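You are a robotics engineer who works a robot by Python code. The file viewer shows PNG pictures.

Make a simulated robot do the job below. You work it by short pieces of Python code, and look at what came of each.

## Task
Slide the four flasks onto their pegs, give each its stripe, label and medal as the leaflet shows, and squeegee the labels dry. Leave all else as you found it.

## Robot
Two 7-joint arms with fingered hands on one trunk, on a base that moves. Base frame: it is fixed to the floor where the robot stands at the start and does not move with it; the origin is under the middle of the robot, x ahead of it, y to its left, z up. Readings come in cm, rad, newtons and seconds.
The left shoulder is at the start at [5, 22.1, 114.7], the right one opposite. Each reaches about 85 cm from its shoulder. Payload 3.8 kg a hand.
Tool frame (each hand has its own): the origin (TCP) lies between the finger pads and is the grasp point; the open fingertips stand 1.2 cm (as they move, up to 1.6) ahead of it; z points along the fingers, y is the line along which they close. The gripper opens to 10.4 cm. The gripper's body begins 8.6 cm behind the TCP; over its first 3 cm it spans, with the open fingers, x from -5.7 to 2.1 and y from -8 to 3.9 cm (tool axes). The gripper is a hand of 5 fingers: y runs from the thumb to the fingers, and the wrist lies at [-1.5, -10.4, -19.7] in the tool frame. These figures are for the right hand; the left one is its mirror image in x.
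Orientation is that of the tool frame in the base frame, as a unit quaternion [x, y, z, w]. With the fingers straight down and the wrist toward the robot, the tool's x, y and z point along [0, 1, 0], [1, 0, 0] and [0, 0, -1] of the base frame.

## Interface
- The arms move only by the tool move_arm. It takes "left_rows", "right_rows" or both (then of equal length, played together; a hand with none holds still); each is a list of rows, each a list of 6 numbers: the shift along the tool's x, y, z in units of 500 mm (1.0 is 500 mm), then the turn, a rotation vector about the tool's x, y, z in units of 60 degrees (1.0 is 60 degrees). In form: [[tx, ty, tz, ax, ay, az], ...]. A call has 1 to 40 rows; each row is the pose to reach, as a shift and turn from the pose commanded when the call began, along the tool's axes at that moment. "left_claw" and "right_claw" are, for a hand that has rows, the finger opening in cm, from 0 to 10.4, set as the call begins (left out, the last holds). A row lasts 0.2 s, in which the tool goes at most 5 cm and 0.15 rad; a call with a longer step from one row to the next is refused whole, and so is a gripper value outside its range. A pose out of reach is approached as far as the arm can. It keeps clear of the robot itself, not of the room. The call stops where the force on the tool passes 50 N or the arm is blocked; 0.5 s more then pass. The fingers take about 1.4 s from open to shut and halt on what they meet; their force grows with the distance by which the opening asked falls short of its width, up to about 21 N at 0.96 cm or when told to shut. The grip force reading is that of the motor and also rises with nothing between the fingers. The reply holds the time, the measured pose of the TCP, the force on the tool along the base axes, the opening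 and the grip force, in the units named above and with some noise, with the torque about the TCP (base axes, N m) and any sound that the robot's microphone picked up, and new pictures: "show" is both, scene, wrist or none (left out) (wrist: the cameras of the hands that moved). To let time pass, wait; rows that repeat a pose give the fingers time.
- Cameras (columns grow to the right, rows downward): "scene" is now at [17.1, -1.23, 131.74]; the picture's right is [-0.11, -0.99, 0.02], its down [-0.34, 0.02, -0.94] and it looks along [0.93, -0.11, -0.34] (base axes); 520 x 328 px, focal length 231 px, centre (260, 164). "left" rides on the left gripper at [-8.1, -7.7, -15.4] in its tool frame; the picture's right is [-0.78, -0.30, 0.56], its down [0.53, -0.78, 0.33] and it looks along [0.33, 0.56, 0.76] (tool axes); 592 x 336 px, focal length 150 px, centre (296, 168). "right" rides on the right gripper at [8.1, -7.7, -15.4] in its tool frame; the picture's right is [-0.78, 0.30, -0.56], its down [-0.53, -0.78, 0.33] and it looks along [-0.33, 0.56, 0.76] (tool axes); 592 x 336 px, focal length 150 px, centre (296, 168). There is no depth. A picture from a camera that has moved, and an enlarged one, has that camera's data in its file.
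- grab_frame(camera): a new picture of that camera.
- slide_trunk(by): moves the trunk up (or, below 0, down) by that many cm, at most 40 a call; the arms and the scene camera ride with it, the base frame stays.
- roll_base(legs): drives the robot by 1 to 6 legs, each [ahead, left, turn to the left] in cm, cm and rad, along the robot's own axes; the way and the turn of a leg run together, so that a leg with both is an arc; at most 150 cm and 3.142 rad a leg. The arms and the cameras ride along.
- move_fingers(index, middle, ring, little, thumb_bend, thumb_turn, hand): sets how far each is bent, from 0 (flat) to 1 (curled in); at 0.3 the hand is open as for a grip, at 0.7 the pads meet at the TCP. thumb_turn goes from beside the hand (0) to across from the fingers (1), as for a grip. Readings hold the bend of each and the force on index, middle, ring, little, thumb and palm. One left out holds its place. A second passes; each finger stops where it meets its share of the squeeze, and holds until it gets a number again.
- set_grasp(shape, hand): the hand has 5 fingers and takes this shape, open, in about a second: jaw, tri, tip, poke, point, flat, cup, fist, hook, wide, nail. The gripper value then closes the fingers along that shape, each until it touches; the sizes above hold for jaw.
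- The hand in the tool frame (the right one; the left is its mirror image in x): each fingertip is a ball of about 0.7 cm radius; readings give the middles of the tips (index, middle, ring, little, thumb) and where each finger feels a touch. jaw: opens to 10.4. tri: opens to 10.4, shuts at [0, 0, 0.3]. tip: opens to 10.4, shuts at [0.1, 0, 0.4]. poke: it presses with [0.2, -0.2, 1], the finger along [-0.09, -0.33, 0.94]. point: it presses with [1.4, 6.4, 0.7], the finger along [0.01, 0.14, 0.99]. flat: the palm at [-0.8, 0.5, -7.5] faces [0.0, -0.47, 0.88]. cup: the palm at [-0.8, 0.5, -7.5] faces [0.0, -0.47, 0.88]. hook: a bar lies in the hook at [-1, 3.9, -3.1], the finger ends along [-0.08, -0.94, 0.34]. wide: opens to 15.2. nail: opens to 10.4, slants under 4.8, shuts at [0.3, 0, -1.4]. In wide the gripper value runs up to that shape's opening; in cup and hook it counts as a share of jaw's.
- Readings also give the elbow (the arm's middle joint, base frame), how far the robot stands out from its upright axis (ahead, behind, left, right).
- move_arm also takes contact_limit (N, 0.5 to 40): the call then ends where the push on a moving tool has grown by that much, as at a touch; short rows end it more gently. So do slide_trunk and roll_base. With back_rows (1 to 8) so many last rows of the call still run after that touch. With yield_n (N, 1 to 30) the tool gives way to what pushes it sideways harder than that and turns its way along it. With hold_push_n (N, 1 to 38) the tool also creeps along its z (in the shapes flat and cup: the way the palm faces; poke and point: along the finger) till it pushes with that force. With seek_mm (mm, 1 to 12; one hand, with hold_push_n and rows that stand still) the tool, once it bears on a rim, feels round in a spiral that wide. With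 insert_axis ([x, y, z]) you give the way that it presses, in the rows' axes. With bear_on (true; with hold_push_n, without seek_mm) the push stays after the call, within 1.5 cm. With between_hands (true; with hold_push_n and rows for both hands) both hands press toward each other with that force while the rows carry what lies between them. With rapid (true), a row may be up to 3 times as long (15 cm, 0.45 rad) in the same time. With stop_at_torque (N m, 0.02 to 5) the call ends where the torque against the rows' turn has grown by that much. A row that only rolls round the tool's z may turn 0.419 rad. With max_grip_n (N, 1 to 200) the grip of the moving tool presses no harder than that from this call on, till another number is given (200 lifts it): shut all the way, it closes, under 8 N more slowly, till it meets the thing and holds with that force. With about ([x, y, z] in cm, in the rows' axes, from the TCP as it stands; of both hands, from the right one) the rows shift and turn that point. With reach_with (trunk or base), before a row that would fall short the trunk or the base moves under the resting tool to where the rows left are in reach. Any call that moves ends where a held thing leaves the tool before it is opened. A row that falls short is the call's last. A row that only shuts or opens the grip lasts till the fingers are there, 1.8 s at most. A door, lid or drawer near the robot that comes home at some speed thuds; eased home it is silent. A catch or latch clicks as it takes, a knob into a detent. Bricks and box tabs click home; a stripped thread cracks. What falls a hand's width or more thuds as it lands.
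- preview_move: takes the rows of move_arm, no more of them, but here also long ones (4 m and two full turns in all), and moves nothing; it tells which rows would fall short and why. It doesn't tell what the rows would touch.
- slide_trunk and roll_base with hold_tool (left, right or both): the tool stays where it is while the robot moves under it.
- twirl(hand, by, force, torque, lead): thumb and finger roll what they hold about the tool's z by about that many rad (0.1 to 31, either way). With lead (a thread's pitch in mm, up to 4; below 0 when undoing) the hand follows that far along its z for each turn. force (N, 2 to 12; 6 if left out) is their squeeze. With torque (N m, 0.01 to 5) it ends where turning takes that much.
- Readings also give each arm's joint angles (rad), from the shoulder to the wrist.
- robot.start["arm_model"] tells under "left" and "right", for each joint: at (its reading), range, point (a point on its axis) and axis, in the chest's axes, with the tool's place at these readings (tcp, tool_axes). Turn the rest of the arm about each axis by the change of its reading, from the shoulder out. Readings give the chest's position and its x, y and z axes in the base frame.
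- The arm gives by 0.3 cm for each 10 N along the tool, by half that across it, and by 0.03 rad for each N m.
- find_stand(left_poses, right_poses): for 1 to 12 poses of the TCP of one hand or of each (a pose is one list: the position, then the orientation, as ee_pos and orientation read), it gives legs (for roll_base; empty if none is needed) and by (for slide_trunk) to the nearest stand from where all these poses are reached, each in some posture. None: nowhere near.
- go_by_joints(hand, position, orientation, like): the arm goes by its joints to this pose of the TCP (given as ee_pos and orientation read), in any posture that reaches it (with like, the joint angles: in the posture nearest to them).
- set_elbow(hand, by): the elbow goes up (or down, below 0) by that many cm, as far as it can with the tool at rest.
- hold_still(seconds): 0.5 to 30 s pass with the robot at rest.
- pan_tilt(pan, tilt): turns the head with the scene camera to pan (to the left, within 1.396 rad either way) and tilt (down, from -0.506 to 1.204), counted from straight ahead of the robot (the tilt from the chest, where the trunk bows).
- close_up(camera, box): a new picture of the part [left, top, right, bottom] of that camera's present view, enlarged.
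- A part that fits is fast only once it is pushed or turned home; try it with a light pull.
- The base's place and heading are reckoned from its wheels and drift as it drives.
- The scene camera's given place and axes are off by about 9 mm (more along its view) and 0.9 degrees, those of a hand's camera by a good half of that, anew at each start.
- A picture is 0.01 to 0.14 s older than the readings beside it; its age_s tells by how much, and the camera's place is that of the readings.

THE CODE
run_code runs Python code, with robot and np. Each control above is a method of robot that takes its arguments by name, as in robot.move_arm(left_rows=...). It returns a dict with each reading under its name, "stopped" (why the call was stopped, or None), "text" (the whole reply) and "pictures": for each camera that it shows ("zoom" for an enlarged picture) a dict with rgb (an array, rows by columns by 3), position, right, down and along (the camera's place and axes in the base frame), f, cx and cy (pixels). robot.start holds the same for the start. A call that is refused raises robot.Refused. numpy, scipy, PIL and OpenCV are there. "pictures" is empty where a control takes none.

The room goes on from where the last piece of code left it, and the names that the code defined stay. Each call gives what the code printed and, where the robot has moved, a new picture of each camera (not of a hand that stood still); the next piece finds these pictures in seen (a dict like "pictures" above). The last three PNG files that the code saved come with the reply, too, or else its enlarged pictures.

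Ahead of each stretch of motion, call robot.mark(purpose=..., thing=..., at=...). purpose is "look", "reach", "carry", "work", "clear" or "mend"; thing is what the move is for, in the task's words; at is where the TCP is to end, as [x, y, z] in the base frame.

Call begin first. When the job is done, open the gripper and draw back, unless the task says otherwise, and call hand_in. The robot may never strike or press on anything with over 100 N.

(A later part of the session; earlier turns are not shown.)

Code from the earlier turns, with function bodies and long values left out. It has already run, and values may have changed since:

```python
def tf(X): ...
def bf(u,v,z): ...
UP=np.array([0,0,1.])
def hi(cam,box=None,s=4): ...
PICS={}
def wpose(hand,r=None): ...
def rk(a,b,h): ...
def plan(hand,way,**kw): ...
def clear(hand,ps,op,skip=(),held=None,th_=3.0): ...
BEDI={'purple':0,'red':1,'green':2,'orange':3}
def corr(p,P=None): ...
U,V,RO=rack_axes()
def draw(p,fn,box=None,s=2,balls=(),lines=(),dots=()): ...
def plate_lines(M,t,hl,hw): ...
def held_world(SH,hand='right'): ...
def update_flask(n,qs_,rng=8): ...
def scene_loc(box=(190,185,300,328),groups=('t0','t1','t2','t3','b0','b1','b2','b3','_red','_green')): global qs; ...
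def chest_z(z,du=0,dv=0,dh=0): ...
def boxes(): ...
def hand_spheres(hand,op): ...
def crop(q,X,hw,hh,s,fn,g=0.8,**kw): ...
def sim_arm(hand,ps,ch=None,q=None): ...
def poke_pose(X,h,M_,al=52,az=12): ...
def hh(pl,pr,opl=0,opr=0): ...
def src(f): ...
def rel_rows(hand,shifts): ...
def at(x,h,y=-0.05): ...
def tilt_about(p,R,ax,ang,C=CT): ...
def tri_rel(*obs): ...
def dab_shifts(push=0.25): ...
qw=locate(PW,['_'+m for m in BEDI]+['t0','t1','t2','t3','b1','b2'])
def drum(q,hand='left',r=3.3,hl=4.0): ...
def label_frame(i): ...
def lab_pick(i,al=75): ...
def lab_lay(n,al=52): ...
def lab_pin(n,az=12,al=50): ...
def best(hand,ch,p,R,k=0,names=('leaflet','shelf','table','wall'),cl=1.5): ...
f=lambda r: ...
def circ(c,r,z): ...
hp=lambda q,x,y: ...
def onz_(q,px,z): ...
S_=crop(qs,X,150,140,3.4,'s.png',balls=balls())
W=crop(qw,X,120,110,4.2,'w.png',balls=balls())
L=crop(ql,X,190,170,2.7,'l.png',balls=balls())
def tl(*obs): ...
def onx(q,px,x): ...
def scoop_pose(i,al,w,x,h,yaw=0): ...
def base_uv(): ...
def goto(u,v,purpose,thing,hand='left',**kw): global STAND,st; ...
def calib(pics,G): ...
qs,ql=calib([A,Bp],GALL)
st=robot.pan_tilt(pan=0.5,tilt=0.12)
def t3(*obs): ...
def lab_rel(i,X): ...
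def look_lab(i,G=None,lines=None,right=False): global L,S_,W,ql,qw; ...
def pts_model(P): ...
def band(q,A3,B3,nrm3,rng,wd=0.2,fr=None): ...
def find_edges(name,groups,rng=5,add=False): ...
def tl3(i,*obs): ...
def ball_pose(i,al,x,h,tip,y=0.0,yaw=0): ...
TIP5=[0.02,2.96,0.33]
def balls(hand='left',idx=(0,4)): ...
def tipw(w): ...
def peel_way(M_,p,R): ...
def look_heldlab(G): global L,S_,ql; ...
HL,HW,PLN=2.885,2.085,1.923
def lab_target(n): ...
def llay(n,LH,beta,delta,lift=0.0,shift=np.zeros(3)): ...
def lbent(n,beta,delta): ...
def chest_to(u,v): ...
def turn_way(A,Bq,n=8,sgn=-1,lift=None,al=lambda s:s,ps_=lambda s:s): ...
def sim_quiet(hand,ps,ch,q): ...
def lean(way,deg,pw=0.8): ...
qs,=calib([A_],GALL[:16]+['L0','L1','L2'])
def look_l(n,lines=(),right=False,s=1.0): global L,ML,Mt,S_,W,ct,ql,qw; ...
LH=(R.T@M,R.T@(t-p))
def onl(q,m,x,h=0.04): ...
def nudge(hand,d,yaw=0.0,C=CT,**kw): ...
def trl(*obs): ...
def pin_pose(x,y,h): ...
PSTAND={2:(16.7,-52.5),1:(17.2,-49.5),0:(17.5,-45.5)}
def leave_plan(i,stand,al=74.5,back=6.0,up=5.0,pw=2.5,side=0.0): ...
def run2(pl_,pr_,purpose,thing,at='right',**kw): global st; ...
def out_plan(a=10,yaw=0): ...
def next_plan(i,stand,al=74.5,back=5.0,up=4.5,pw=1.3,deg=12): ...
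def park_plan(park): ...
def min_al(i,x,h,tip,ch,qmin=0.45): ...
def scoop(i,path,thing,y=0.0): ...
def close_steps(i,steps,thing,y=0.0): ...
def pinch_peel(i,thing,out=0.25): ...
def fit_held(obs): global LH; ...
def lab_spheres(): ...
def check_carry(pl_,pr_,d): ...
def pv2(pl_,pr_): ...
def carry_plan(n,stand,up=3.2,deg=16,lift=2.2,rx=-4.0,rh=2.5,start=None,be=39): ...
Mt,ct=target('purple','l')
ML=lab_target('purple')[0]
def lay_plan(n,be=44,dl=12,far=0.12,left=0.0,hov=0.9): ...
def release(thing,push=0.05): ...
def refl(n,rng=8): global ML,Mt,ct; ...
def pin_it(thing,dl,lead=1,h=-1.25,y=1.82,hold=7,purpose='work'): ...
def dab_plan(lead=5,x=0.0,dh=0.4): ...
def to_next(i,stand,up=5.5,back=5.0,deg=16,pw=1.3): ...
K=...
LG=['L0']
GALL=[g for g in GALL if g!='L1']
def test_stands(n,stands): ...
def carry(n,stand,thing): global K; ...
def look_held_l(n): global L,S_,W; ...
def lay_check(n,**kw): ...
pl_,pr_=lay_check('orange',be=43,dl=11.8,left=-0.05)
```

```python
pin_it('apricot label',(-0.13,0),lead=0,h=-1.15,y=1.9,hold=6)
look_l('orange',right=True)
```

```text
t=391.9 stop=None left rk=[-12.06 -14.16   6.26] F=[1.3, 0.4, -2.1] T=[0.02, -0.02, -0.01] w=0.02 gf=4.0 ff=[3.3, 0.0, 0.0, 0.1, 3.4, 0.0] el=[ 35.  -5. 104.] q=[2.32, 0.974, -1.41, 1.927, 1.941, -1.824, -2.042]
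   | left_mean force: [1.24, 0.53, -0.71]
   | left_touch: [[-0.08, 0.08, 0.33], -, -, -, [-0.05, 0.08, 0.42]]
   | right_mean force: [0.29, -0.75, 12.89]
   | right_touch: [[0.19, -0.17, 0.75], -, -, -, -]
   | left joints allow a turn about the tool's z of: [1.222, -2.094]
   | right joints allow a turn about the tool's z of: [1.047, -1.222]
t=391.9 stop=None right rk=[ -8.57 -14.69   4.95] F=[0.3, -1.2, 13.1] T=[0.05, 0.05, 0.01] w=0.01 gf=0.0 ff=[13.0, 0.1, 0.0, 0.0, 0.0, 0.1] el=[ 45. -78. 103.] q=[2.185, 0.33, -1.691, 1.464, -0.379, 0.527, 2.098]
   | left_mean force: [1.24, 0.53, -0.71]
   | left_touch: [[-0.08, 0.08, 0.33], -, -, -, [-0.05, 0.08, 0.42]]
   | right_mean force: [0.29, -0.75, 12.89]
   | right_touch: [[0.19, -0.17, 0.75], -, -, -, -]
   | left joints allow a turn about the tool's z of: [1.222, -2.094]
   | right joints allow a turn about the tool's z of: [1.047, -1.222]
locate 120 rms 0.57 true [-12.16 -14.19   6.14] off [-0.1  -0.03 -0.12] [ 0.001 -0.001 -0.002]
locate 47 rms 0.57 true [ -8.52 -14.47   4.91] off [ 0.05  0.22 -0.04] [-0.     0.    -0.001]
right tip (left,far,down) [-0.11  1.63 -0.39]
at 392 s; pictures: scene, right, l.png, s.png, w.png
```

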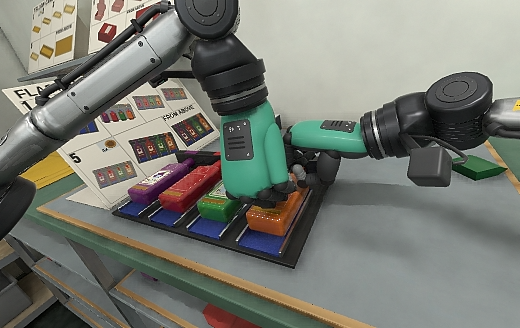

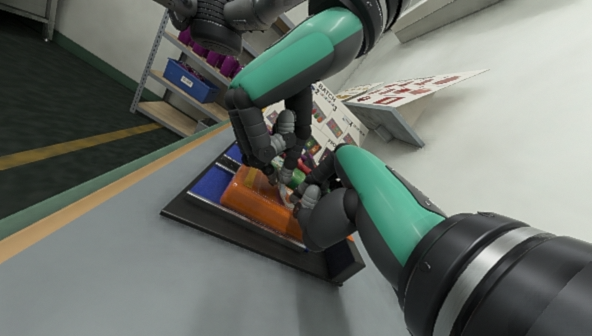

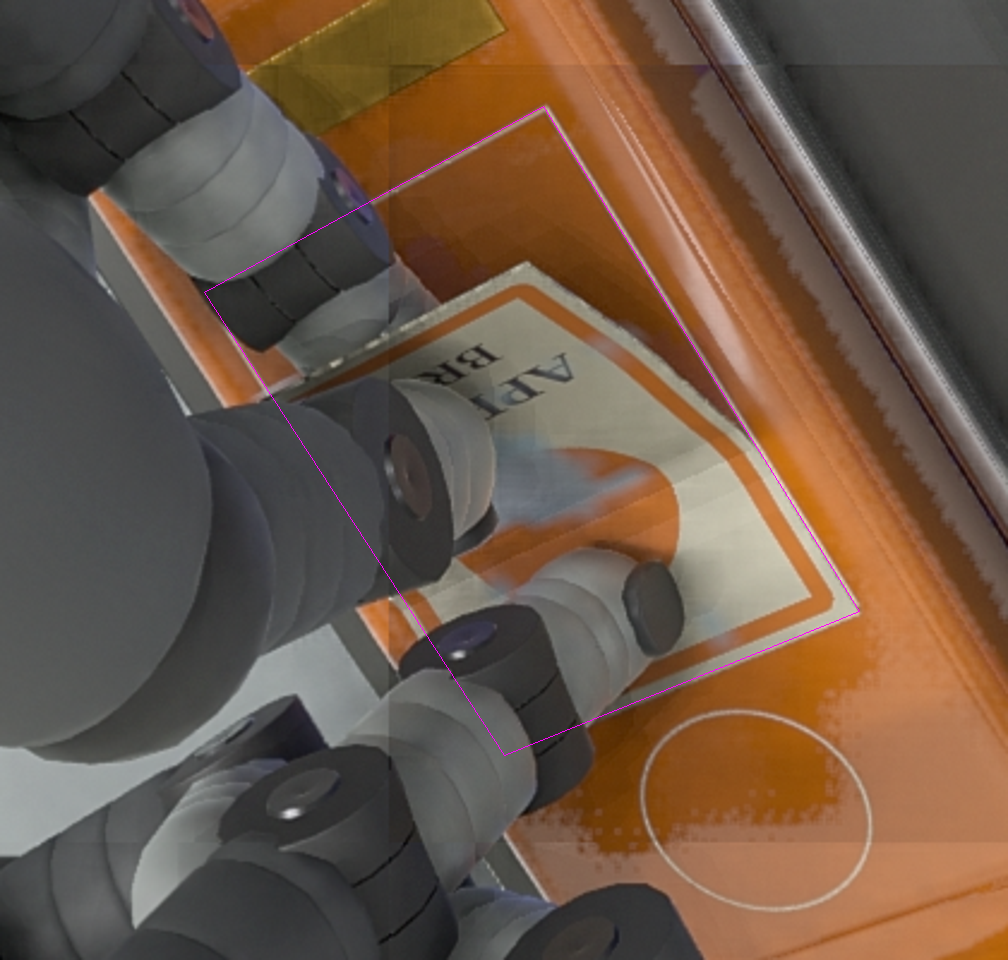

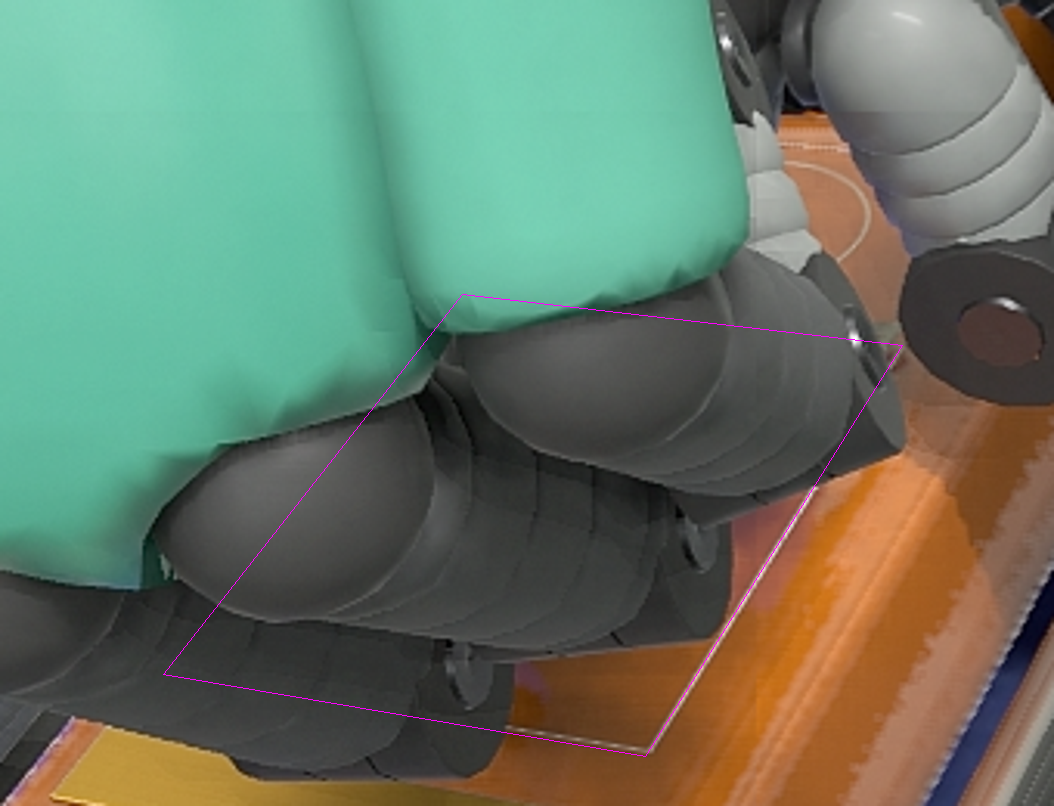

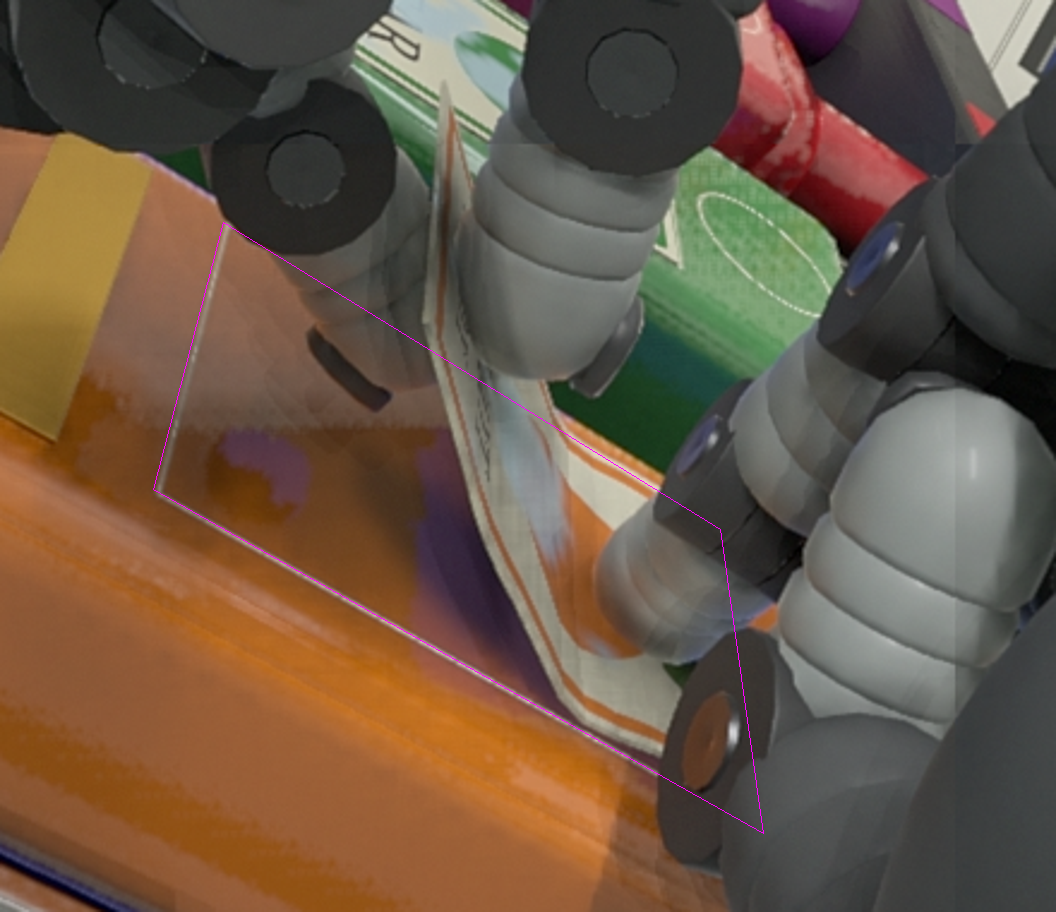

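```python
def release(thing):
    p,R=wpose('left'); pr,Rr=wpose('right')
    pl_=[(p+ML[:,0]*a+UP*b,R) for a,b in ((-0.05,0.25),(-0.05,0.35),(-0.05,0.35),(0.0,0.35),(0.1,0.35),(0.25,0.35),(0.35,0.35))]
    pr_=[(pr-ML[:,0]*a,Rr) for a in (0.08,0.15,0.18,0.2,0.22,0.25,0.25)]
    run2(pl_,pr_,'clear',thing,at='left',left_claw=0.9)
release('apricot label')
look_l('orange',right=True)
```

```text
t=394.5 stop=None left rk=[-12.39 -14.17   6.6 ] F=[0.3, -0.7, 0.0] T=[0.0, 0.0, -0.01] w=1.06 gf=0.2 ff=[0.0, 0.0, 0.0, 0.0, 0.0, 0.0] el=[ 34.  -5. 104.] q=[2.321, 0.974, -1.403, 1.927, 1.946, -1.831, -2.039]
   | right_touch: [[0.27, -0.19, 0.63], -, -, -, -]
   | left joints allow a turn about the tool's z of: [1.222, -2.094]
   | right joints allow a turn about the tool's z of: [1.047, -1.222]
t=394.5 stop=None right rk=[ -8.57 -14.54   4.94] F=[-2.9, 0.5, 12.6] T=[0.01, 0.02, 0.04] w=0.01 gf=0.0 ff=[13.0, 0.0, 0.0, 0.0, 0.1, 0.0] el=[ 44. -78. 103.] q=[2.183, 0.325, -1.688, 1.454, -0.377, 0.536, 2.094]
   | right_touch: [[0.27, -0.19, 0.63], -, -, -, -]
   | left joints allow a turn about the tool's z of: [1.222, -2.094]
   | right joints allow a turn about the tool's z of: [1.047, -1.222]
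locate 116 rms 0.55 true [-12.41 -14.16   6.43] off [-0.01  0.01 -0.17] [ 0.001 -0.002 -0.002]
locate 37 rms 0.48 true [ -8.55 -14.46   4.97] off [0.01 0.08 0.03] [-0.001 -0.001 -0.003]
right tip (left,far,down) [-0.13  1.67 -0.38]
at 395 s; pictures: scene, left, l.png, s.png, w.png
```

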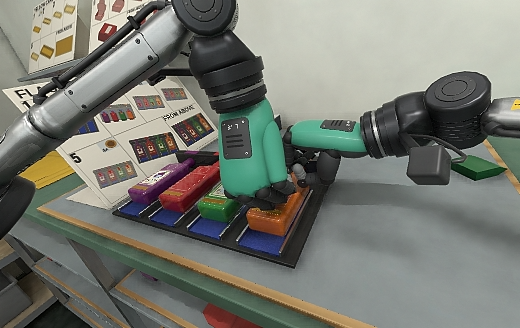

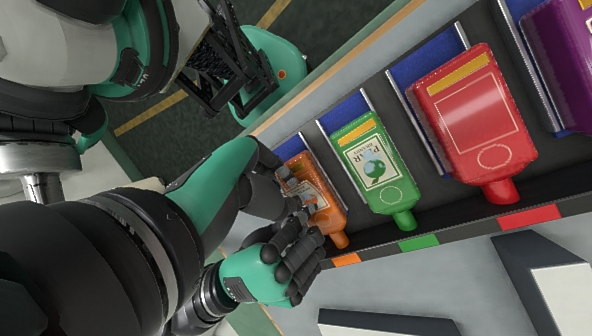

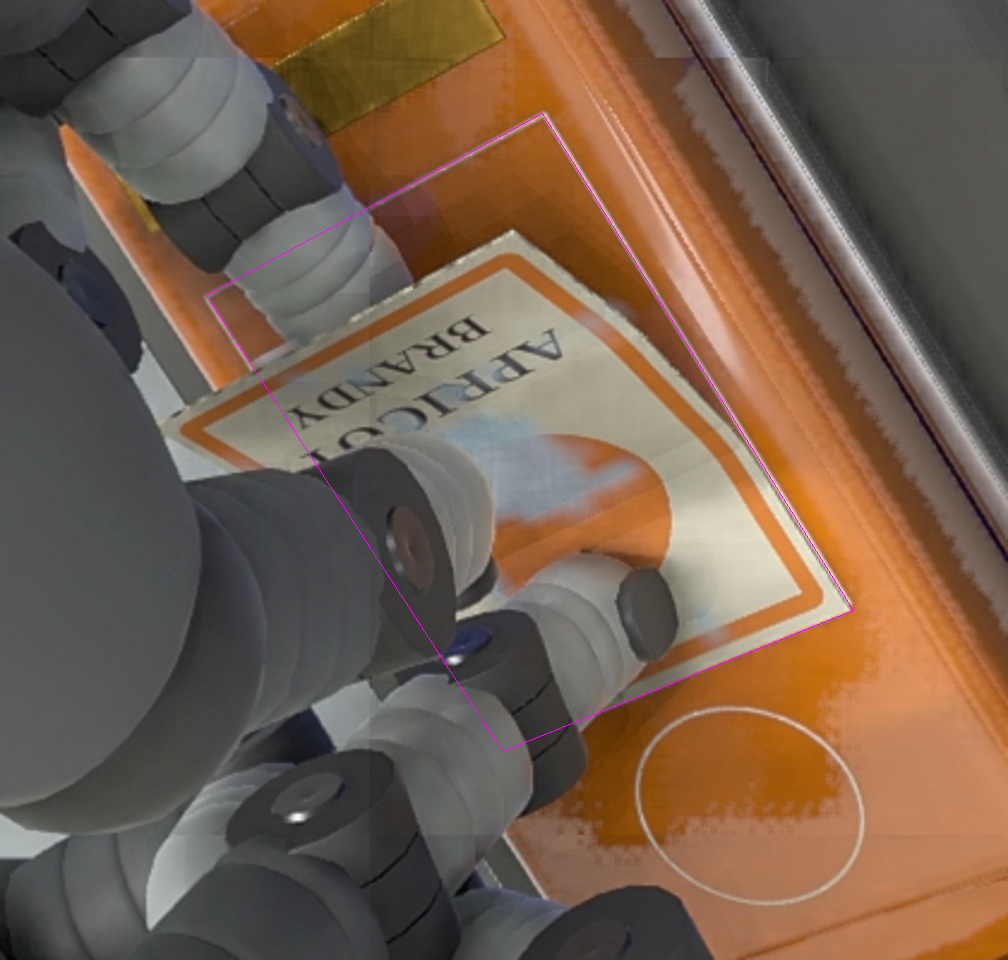

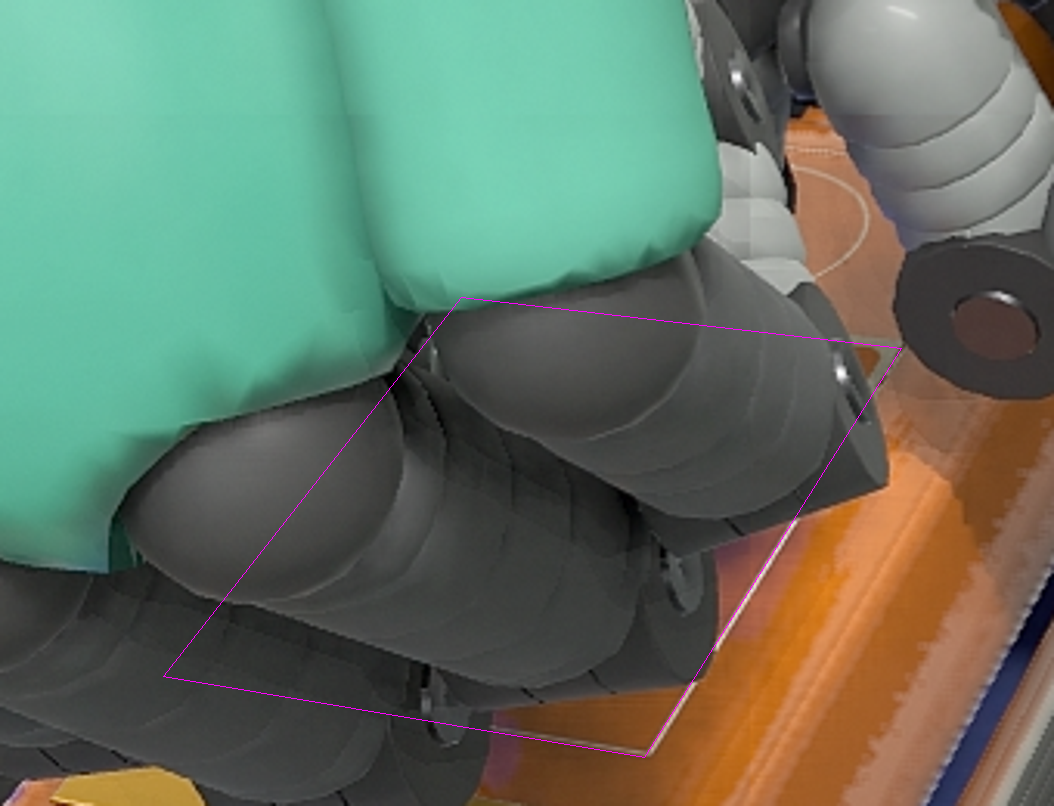

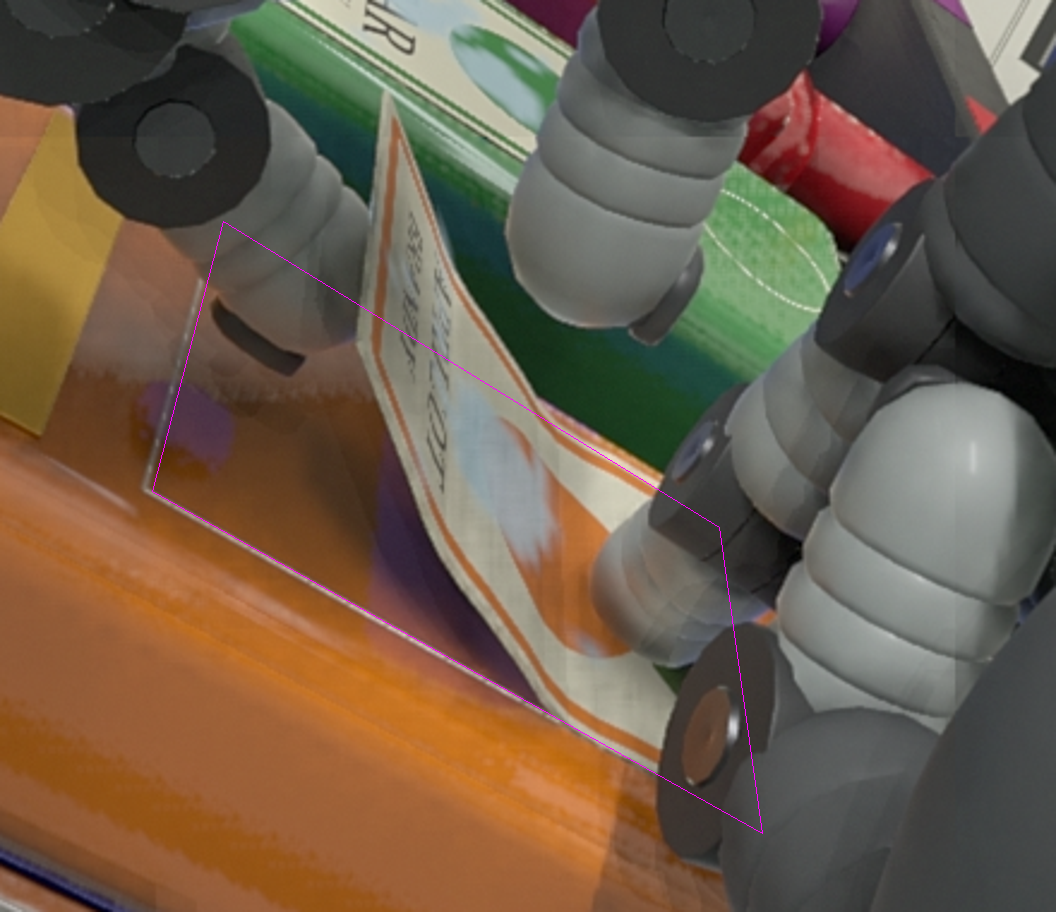

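```python
def finish(n,thing,dh=0.3):
    pl_,rl=plan('left',out_plan(10,10),v=1.6,v0=0.3); pr_=dab_plan(4,dh=dh); m=max(len(pl_),len(pr_))
    print(len(pl_),len(pr_),[hh(pl_[min(i,len(pl_)-1)],pr_[min(i,len(pr_)-1)],0.9)[0] for i in range(m)]); sim_arm('left',pl_); clear('left',pl_,0.9)
    run2(pl_,pr_,'work',thing)
    look_l(n,right=True)
finish('orange','apricot label')
```

```text
7 21 [1.42, 2.33, 2.98, 3.83, 4.51, 4.25, 3.88, 3.8, 3.76, 3.76, 3.76, 3.83, 2.88, 2.0, 2.11, 2.1, 2.15, 2.23, 2.28, 2.19, 2.09]
end q [ 2.44  1.06 -1.34  2.13  1.94 -1.84 -1.77] min margins [0.53 1.38 1.17 0.38 0.9  0.16 0.98] err 0.0
arm clearance {}
clearance {'orange': (0.5, 0, [-0.1, 1.1, 0.4])}
t=399.8 stop=None left rk=[-16.94 -13.12  10.51] F=[-0.1, -0.2, 0.1] T=[-0.01, -0.01, -0.01] w=1.06 gf=0.0 ff=[0.1, 0.0, 0.0, 0.0, 0.0, 0.0] el=[ 31.  -3. 105.] q=[2.423, 1.066, -1.33, 2.136, 1.939, -1.847, -1.763]
   | left joints allow a turn about the tool's z of: [1.396, -1.571]
   | right joints allow a turn about the tool's z of: [0.873, -1.745]
t=399.8 stop=None right rk=[-11.64 -14.3    6.5 ] F=[-0.6, -0.5, 0.1] T=[0.0, 0.0, 0.01] w=0.01 gf=0.0 ff=[0.0, 0.0, 0.0, 0.1, 0.1, 0.0] el=[ 44. -79. 106.] q=[2.258, 0.363, -1.721, 1.587, -0.374, 0.461, 2.169]
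   | left joints allow a turn about the tool's z of: [1.396, -1.571]
   | right joints allow a turn about the tool's z of: [0.873, -1.745]
locate 131 rms 0.43 true [-16.94 -13.1   10.41] off [-0.    0.02 -0.1 ] [ 0.     0.001 -0.004]
locate 76 rms 0.53 true [-11.77 -14.32   6.57] off [-0.12 -0.03  0.06] [-0.001  0.003 -0.001]
right tip (left,far,down) [-0.07 -1.59 -1.97]
at 400 s; pictures: scene, right, left, l.png, s.png, w.png
```

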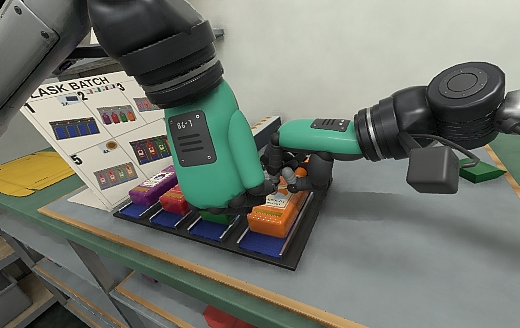

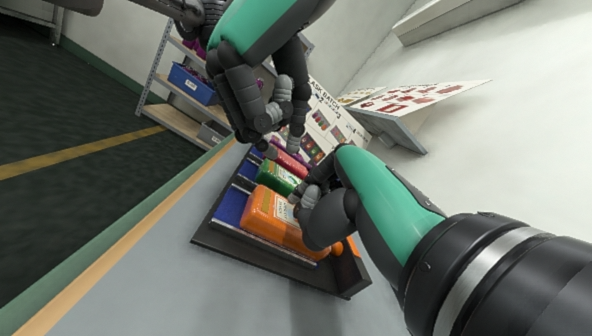

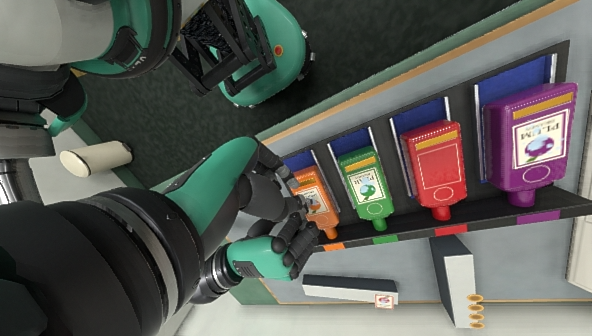

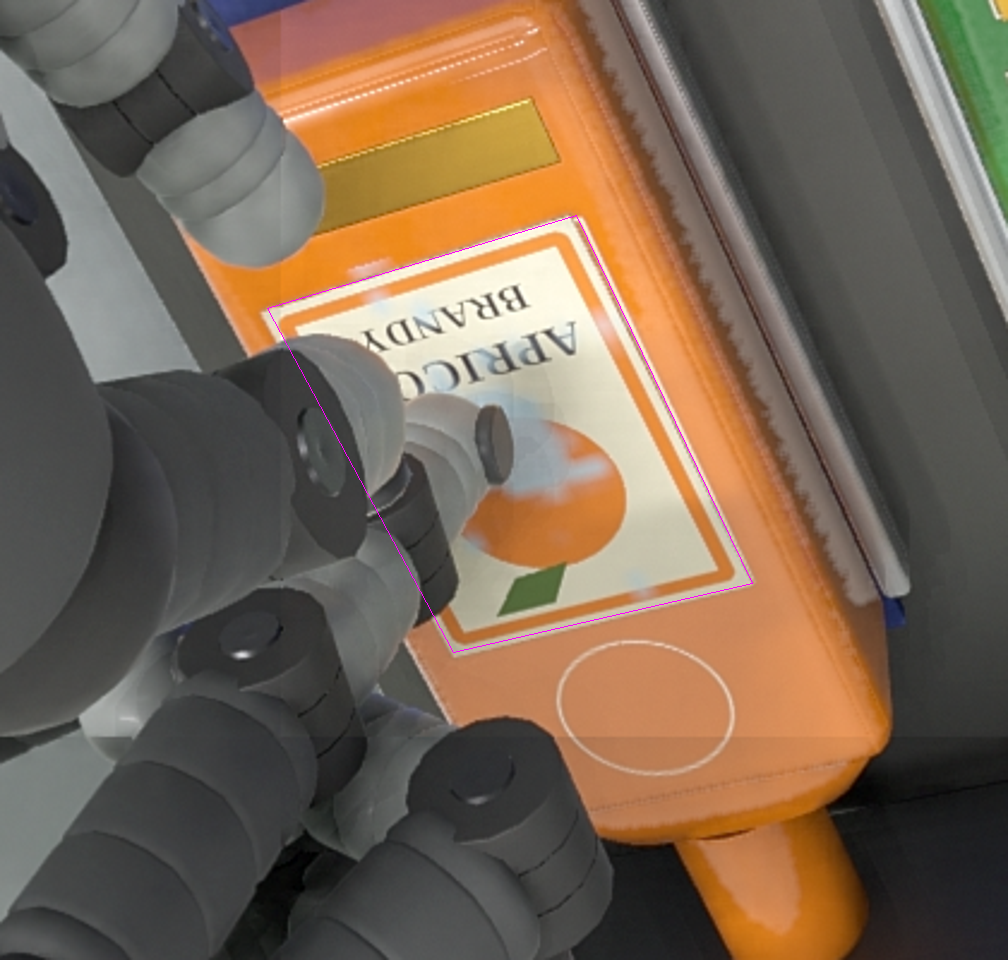

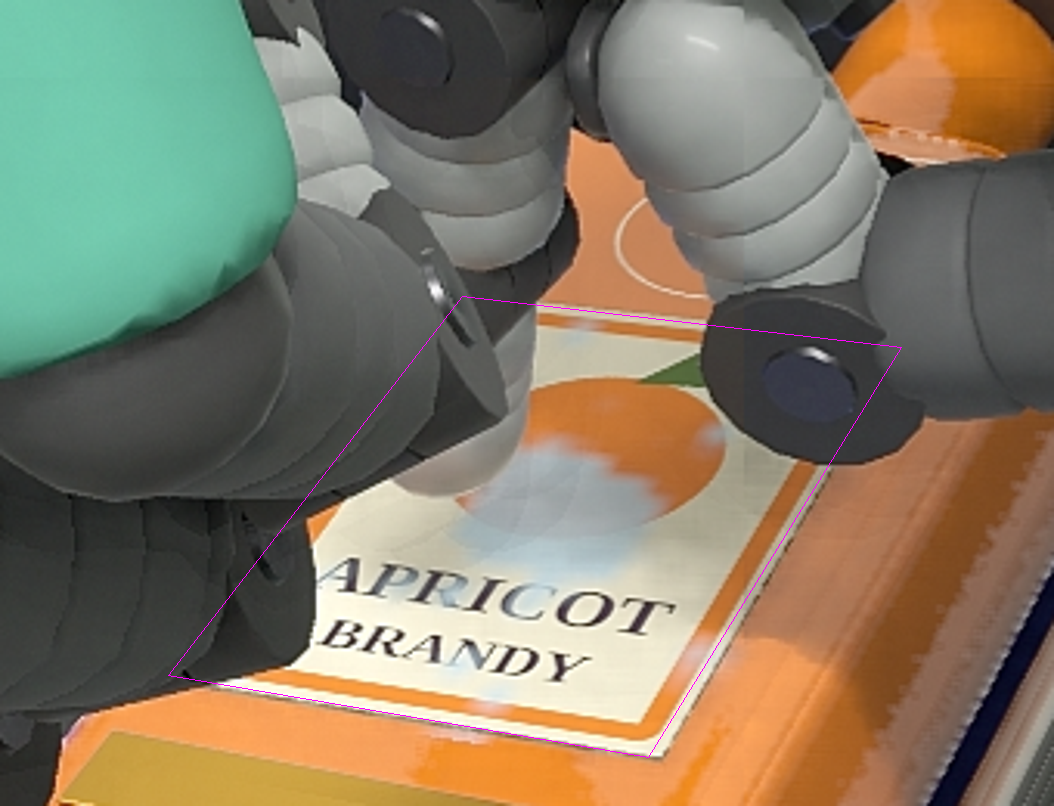

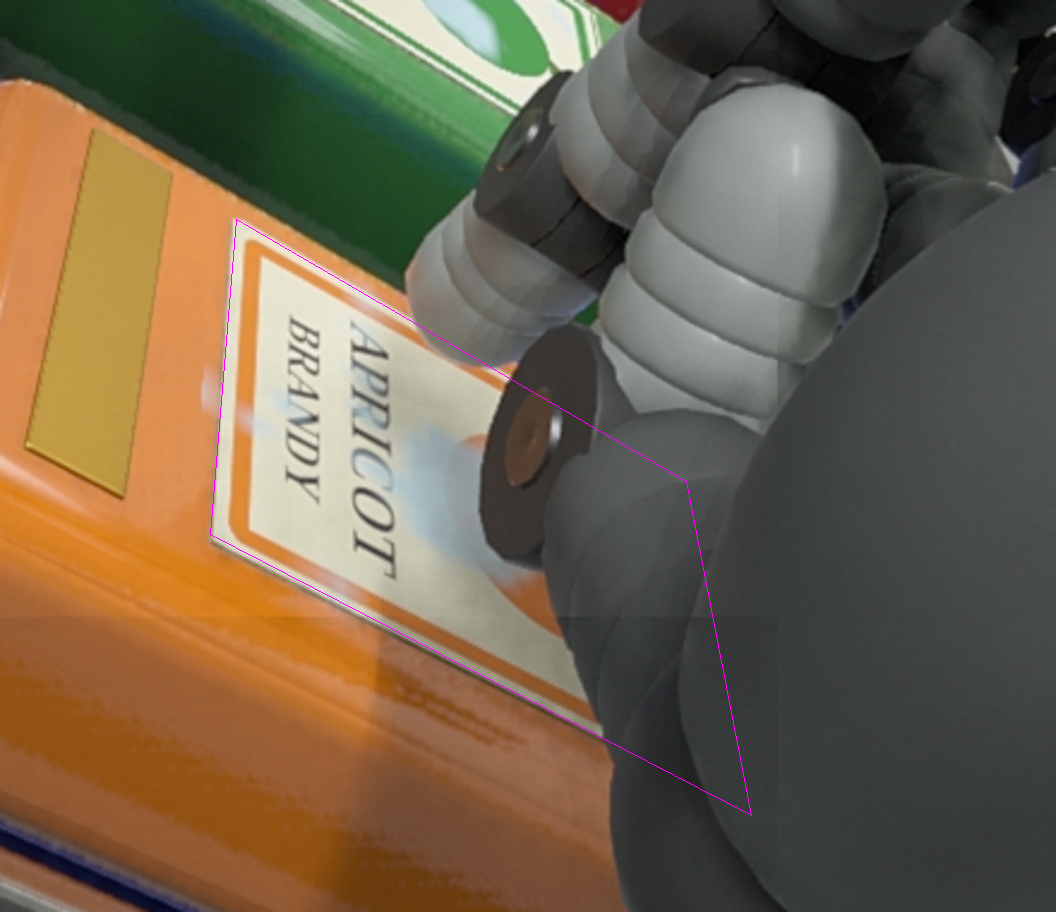

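```python
for u_,v_ in ((17.5,-45.5),(18,-45.5),(18.5,-45.5),(18,-48),(18,-50),(18,-43)):
    ch=chest_to(u_,v_); print(u_,v_,[float(min_al(0,x,h,t_,ch)) for x,h,t_ in ((.95,.3,TIP5),(.35,-1,TIP5),(-.15,-1.1,TIP5),(-.38,.45,tipw(1.3)),(-.13,.45,tipw(0)))])
S5=hand_spheres('left',4.5)
for al,x,h,t_ in ((76,1.0,2.4,TIP5),(76,1,.3,TIP5),(73,.35,-1,TIP5),(78,-.38,.45,tipw(1.3)),(78,-.13,.45,tipw(0))):
    p,R=ball_pose(0,al,x,h,t_); X=p+S5[:,:3]@R.T; uu_=np.array([tf(a)[0] for a in X])+S5[:,3]; j=uu_.argmax(); print(al,x,round(uu_[j],1),S5[j].round(1))
# table's far edge, from the last apricot pick picture
P7=corr(PICS['K7_1']); im=P7['rgb']; print(im.shape)
draw(P7,'w.png',None,0.8,lines=[[bf(u_,v_,88.02) for v_ in np.linspace(-70,-15,12)] for u_ in (100,101,102,103)])
```

```text
17.5 -45.5 [77.25, 75.0, 73.75, 78.0, 80.0]
18 -45.5 [76.0, 73.75, 72.5, 76.75, 78.75]
18.5 -45.5 [74.75, 72.5, 71.5, 75.5, 77.5]
18 -48 [76.25, 74.0, 72.75, 77.0, 79.0]
18 -50 [76.5, 74.25, 73.0, 77.25, 79.25]
18 -43 [76.0, 73.75, 72.75, 77.0, 79.0]
76 1.0 100.7 [  3.7   1.8 -10.3   2.2]
76 1 100.7 [  3.7   1.8 -10.3   2.2]
73 0.35 100.6 [  3.7   1.8 -10.3   2.2]
78 -0.38 100.7 [  3.7   1.8 -10.3   2.2]
78 -0.13 101.6 [  3.7   1.8 -10.3   2.2]
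(1344, 1280, 3)
at 400 s; pictures: w.png
```

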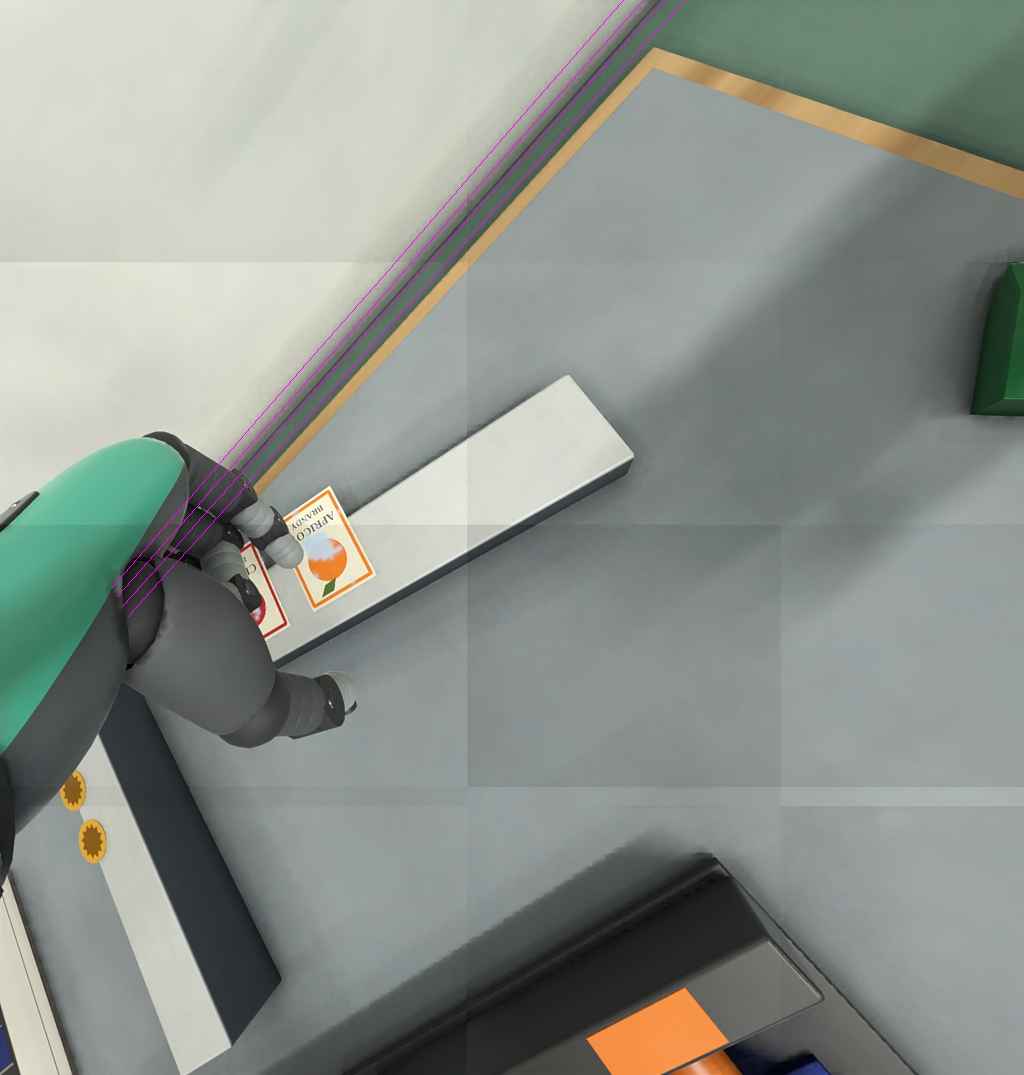

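```python
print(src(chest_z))
TIP56=[0.02,3.28,0.32]
u0,v0=base_uv()
for z in (92,95,98.3,101,104):
    try:
        c_=chest_z(z); ch=(c_[0]+U*(17.7-u0)+V*(-45.5-v0),c_[1]); print(z,tf(ch[0]).round(1),[float(min_al(0,x,h,t_,ch)) for x,h,t_ in ((.95,.3,TIP56),(.35,-1,TIP56),(-.15,-1.1,TIP56),(-.38,.45,tipw(1.3)),(-.13,.45,tipw(1.3)))])
    except Exception as e: print(z,e)
print(st['chest position'],st['trunk travel left (down, up)'])
```

```text
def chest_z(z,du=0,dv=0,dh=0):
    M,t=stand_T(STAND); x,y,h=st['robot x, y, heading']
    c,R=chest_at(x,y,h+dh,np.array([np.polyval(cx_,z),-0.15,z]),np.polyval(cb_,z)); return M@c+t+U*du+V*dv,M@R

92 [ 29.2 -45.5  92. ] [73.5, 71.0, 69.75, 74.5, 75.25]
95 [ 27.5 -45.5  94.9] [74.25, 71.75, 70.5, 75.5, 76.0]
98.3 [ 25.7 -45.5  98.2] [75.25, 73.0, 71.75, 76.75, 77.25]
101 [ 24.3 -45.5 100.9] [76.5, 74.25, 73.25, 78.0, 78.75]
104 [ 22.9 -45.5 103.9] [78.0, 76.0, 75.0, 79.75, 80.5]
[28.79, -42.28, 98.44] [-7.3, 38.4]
at 400 s; pictures: none, as the robot has not moved
```

```python
PSTAND[0]=(17.8,-46.0)
pl_,pr_=to_next(0,PSTAND[0],up=5.0)
run2(pl_,pr_,'reach','cherry label',at='left',left_claw=5.6,max_grip_n=200)
scene_loc((100,120,450,310),GALL)
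for n in BEDI: update_flask(n,[qs],8)
crop(qs,rk(-8,0,4),700,380,0.9,'f.png')
if st['stopped'] is None:
    goto(*PSTAND[0],'reach','cherry label')
    K=calib([hi('scene',[60,100,480,328],4),dict(hi('left',[200,0,520,336],4))],GALL)
    look_lab(0,LG+['M0','M1','M2','M3'])
```

```text
22 8 [3.0, 4.22, 4.07, 5.02, 6.09, 6.73, 7.42, 7.64, 7.54, 8.13, 8.38, 8.88, 9.66, 10.64, 11.87, 13.39, 13.61, 13.33, 13.02, 13.02, 13.25, 13.49]
end q [ 2.32  0.48 -1.55  0.88  1.63 -1.54  0.2 ] min margins [0.51 0.88 1.01 0.37 0.95 0.17 1.3 ] err 0.0
arm clearance {}
clearance {'orange': (3.0, 3, [-0.6, 3.2, 0.4])}
end q [ 2.28  0.83 -1.67  1.7  -0.33  0.82  2.07] min margins [0.67 0.81 0.85 0.81 2.49 1.19 0.83] err 0.0
arm clearance {}
clearance {'orange': (1.6, 0, [0.1, -0.7, 0.3])}
roll
clearance {'rackwall': (4.4, 0, [-0.0, -3.2, 0.3]), 'labels': (4.0, 6, [1.1, 3.2, 0.4])}
clearance {}
t=404.6 stop=None left rk=[  7.39 -13.6    9.05] F=[0.6, -0.5, 0.1] T=[-0.02, 0.03, 0.02] w=5.47 gf=0.1 ff=[0.0, 0.0, 0.0, 0.0, 0.1, 0.0] el=[ 42. -17. 107.] q=[2.332, 0.475, -1.562, 0.867, 1.642, -1.532, 0.197]
   | left joints allow a turn about the tool's z of: [0.524, -1.222]
   | right joints allow a turn about the tool's z of: [0.698, -5.585]
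t=404.6 stop=None right rk=[ -9.68 -33.09  10.35] F=[0.1, 0.3, 0.6] T=[-0.03, 0.02, -0.01] w=0.01 gf=0.1 ff=[0.0, 0.2, 0.1, 0.0, 0.0, 0.0] el=[ 37. -91. 104.] q=[2.286, 0.838, -1.663, 1.698, -0.332, 0.826, 2.077]
   | left joints allow a turn about the tool's z of: [0.524, -1.222]
   | right joints allow a turn about the tool's z of: [0.698, -5.585]
purple 29 rms 0.53 [-9.96  14.326 -0.001] -> [-9.948 14.3    0.007]
red 33 rms 0.21 [-9.953  4.865 -0.003] -> [-9.96   4.861 -0.002]
green 33 rms 0.69 [-9.985 -4.63  -0.002] -> [-10.02   -4.637  -0.003]
orange 32 rms 0.61 [ -9.989 -14.091  -0.004] -> [ -9.961 -14.084  -0.005]
None 406.8 [32.36, -37.42, 0.337] [12.89  3.54  0.  ]
K9_0_e (207, 0.74)
K9_1_e (59, 0.37)
{'st9.x': -0.368, 'st9.y': 0.262, 'st9.a': 0.011, 'st9.z': 0.003, 'st9.rx': -0.001, 'st9.ry': -0.001} base [ 17.71 -46.41]
locate 53 rms 0.37 true [ 20.52 -10.26   8.94] off [ 0.    0.01 -0.16] [ 0.    -0.003 -0.001]
index [0.01, 3.45, 0.35] (beyond edge, right, up) [-3.19  1.27  4.75]
thumb [0.07, -3.68, 0.33] (beyond edge, right, up) [-10.1    1.19   6.48]
at 407 s; pictures: scene, right, left, f.png, l.png, s.png
```

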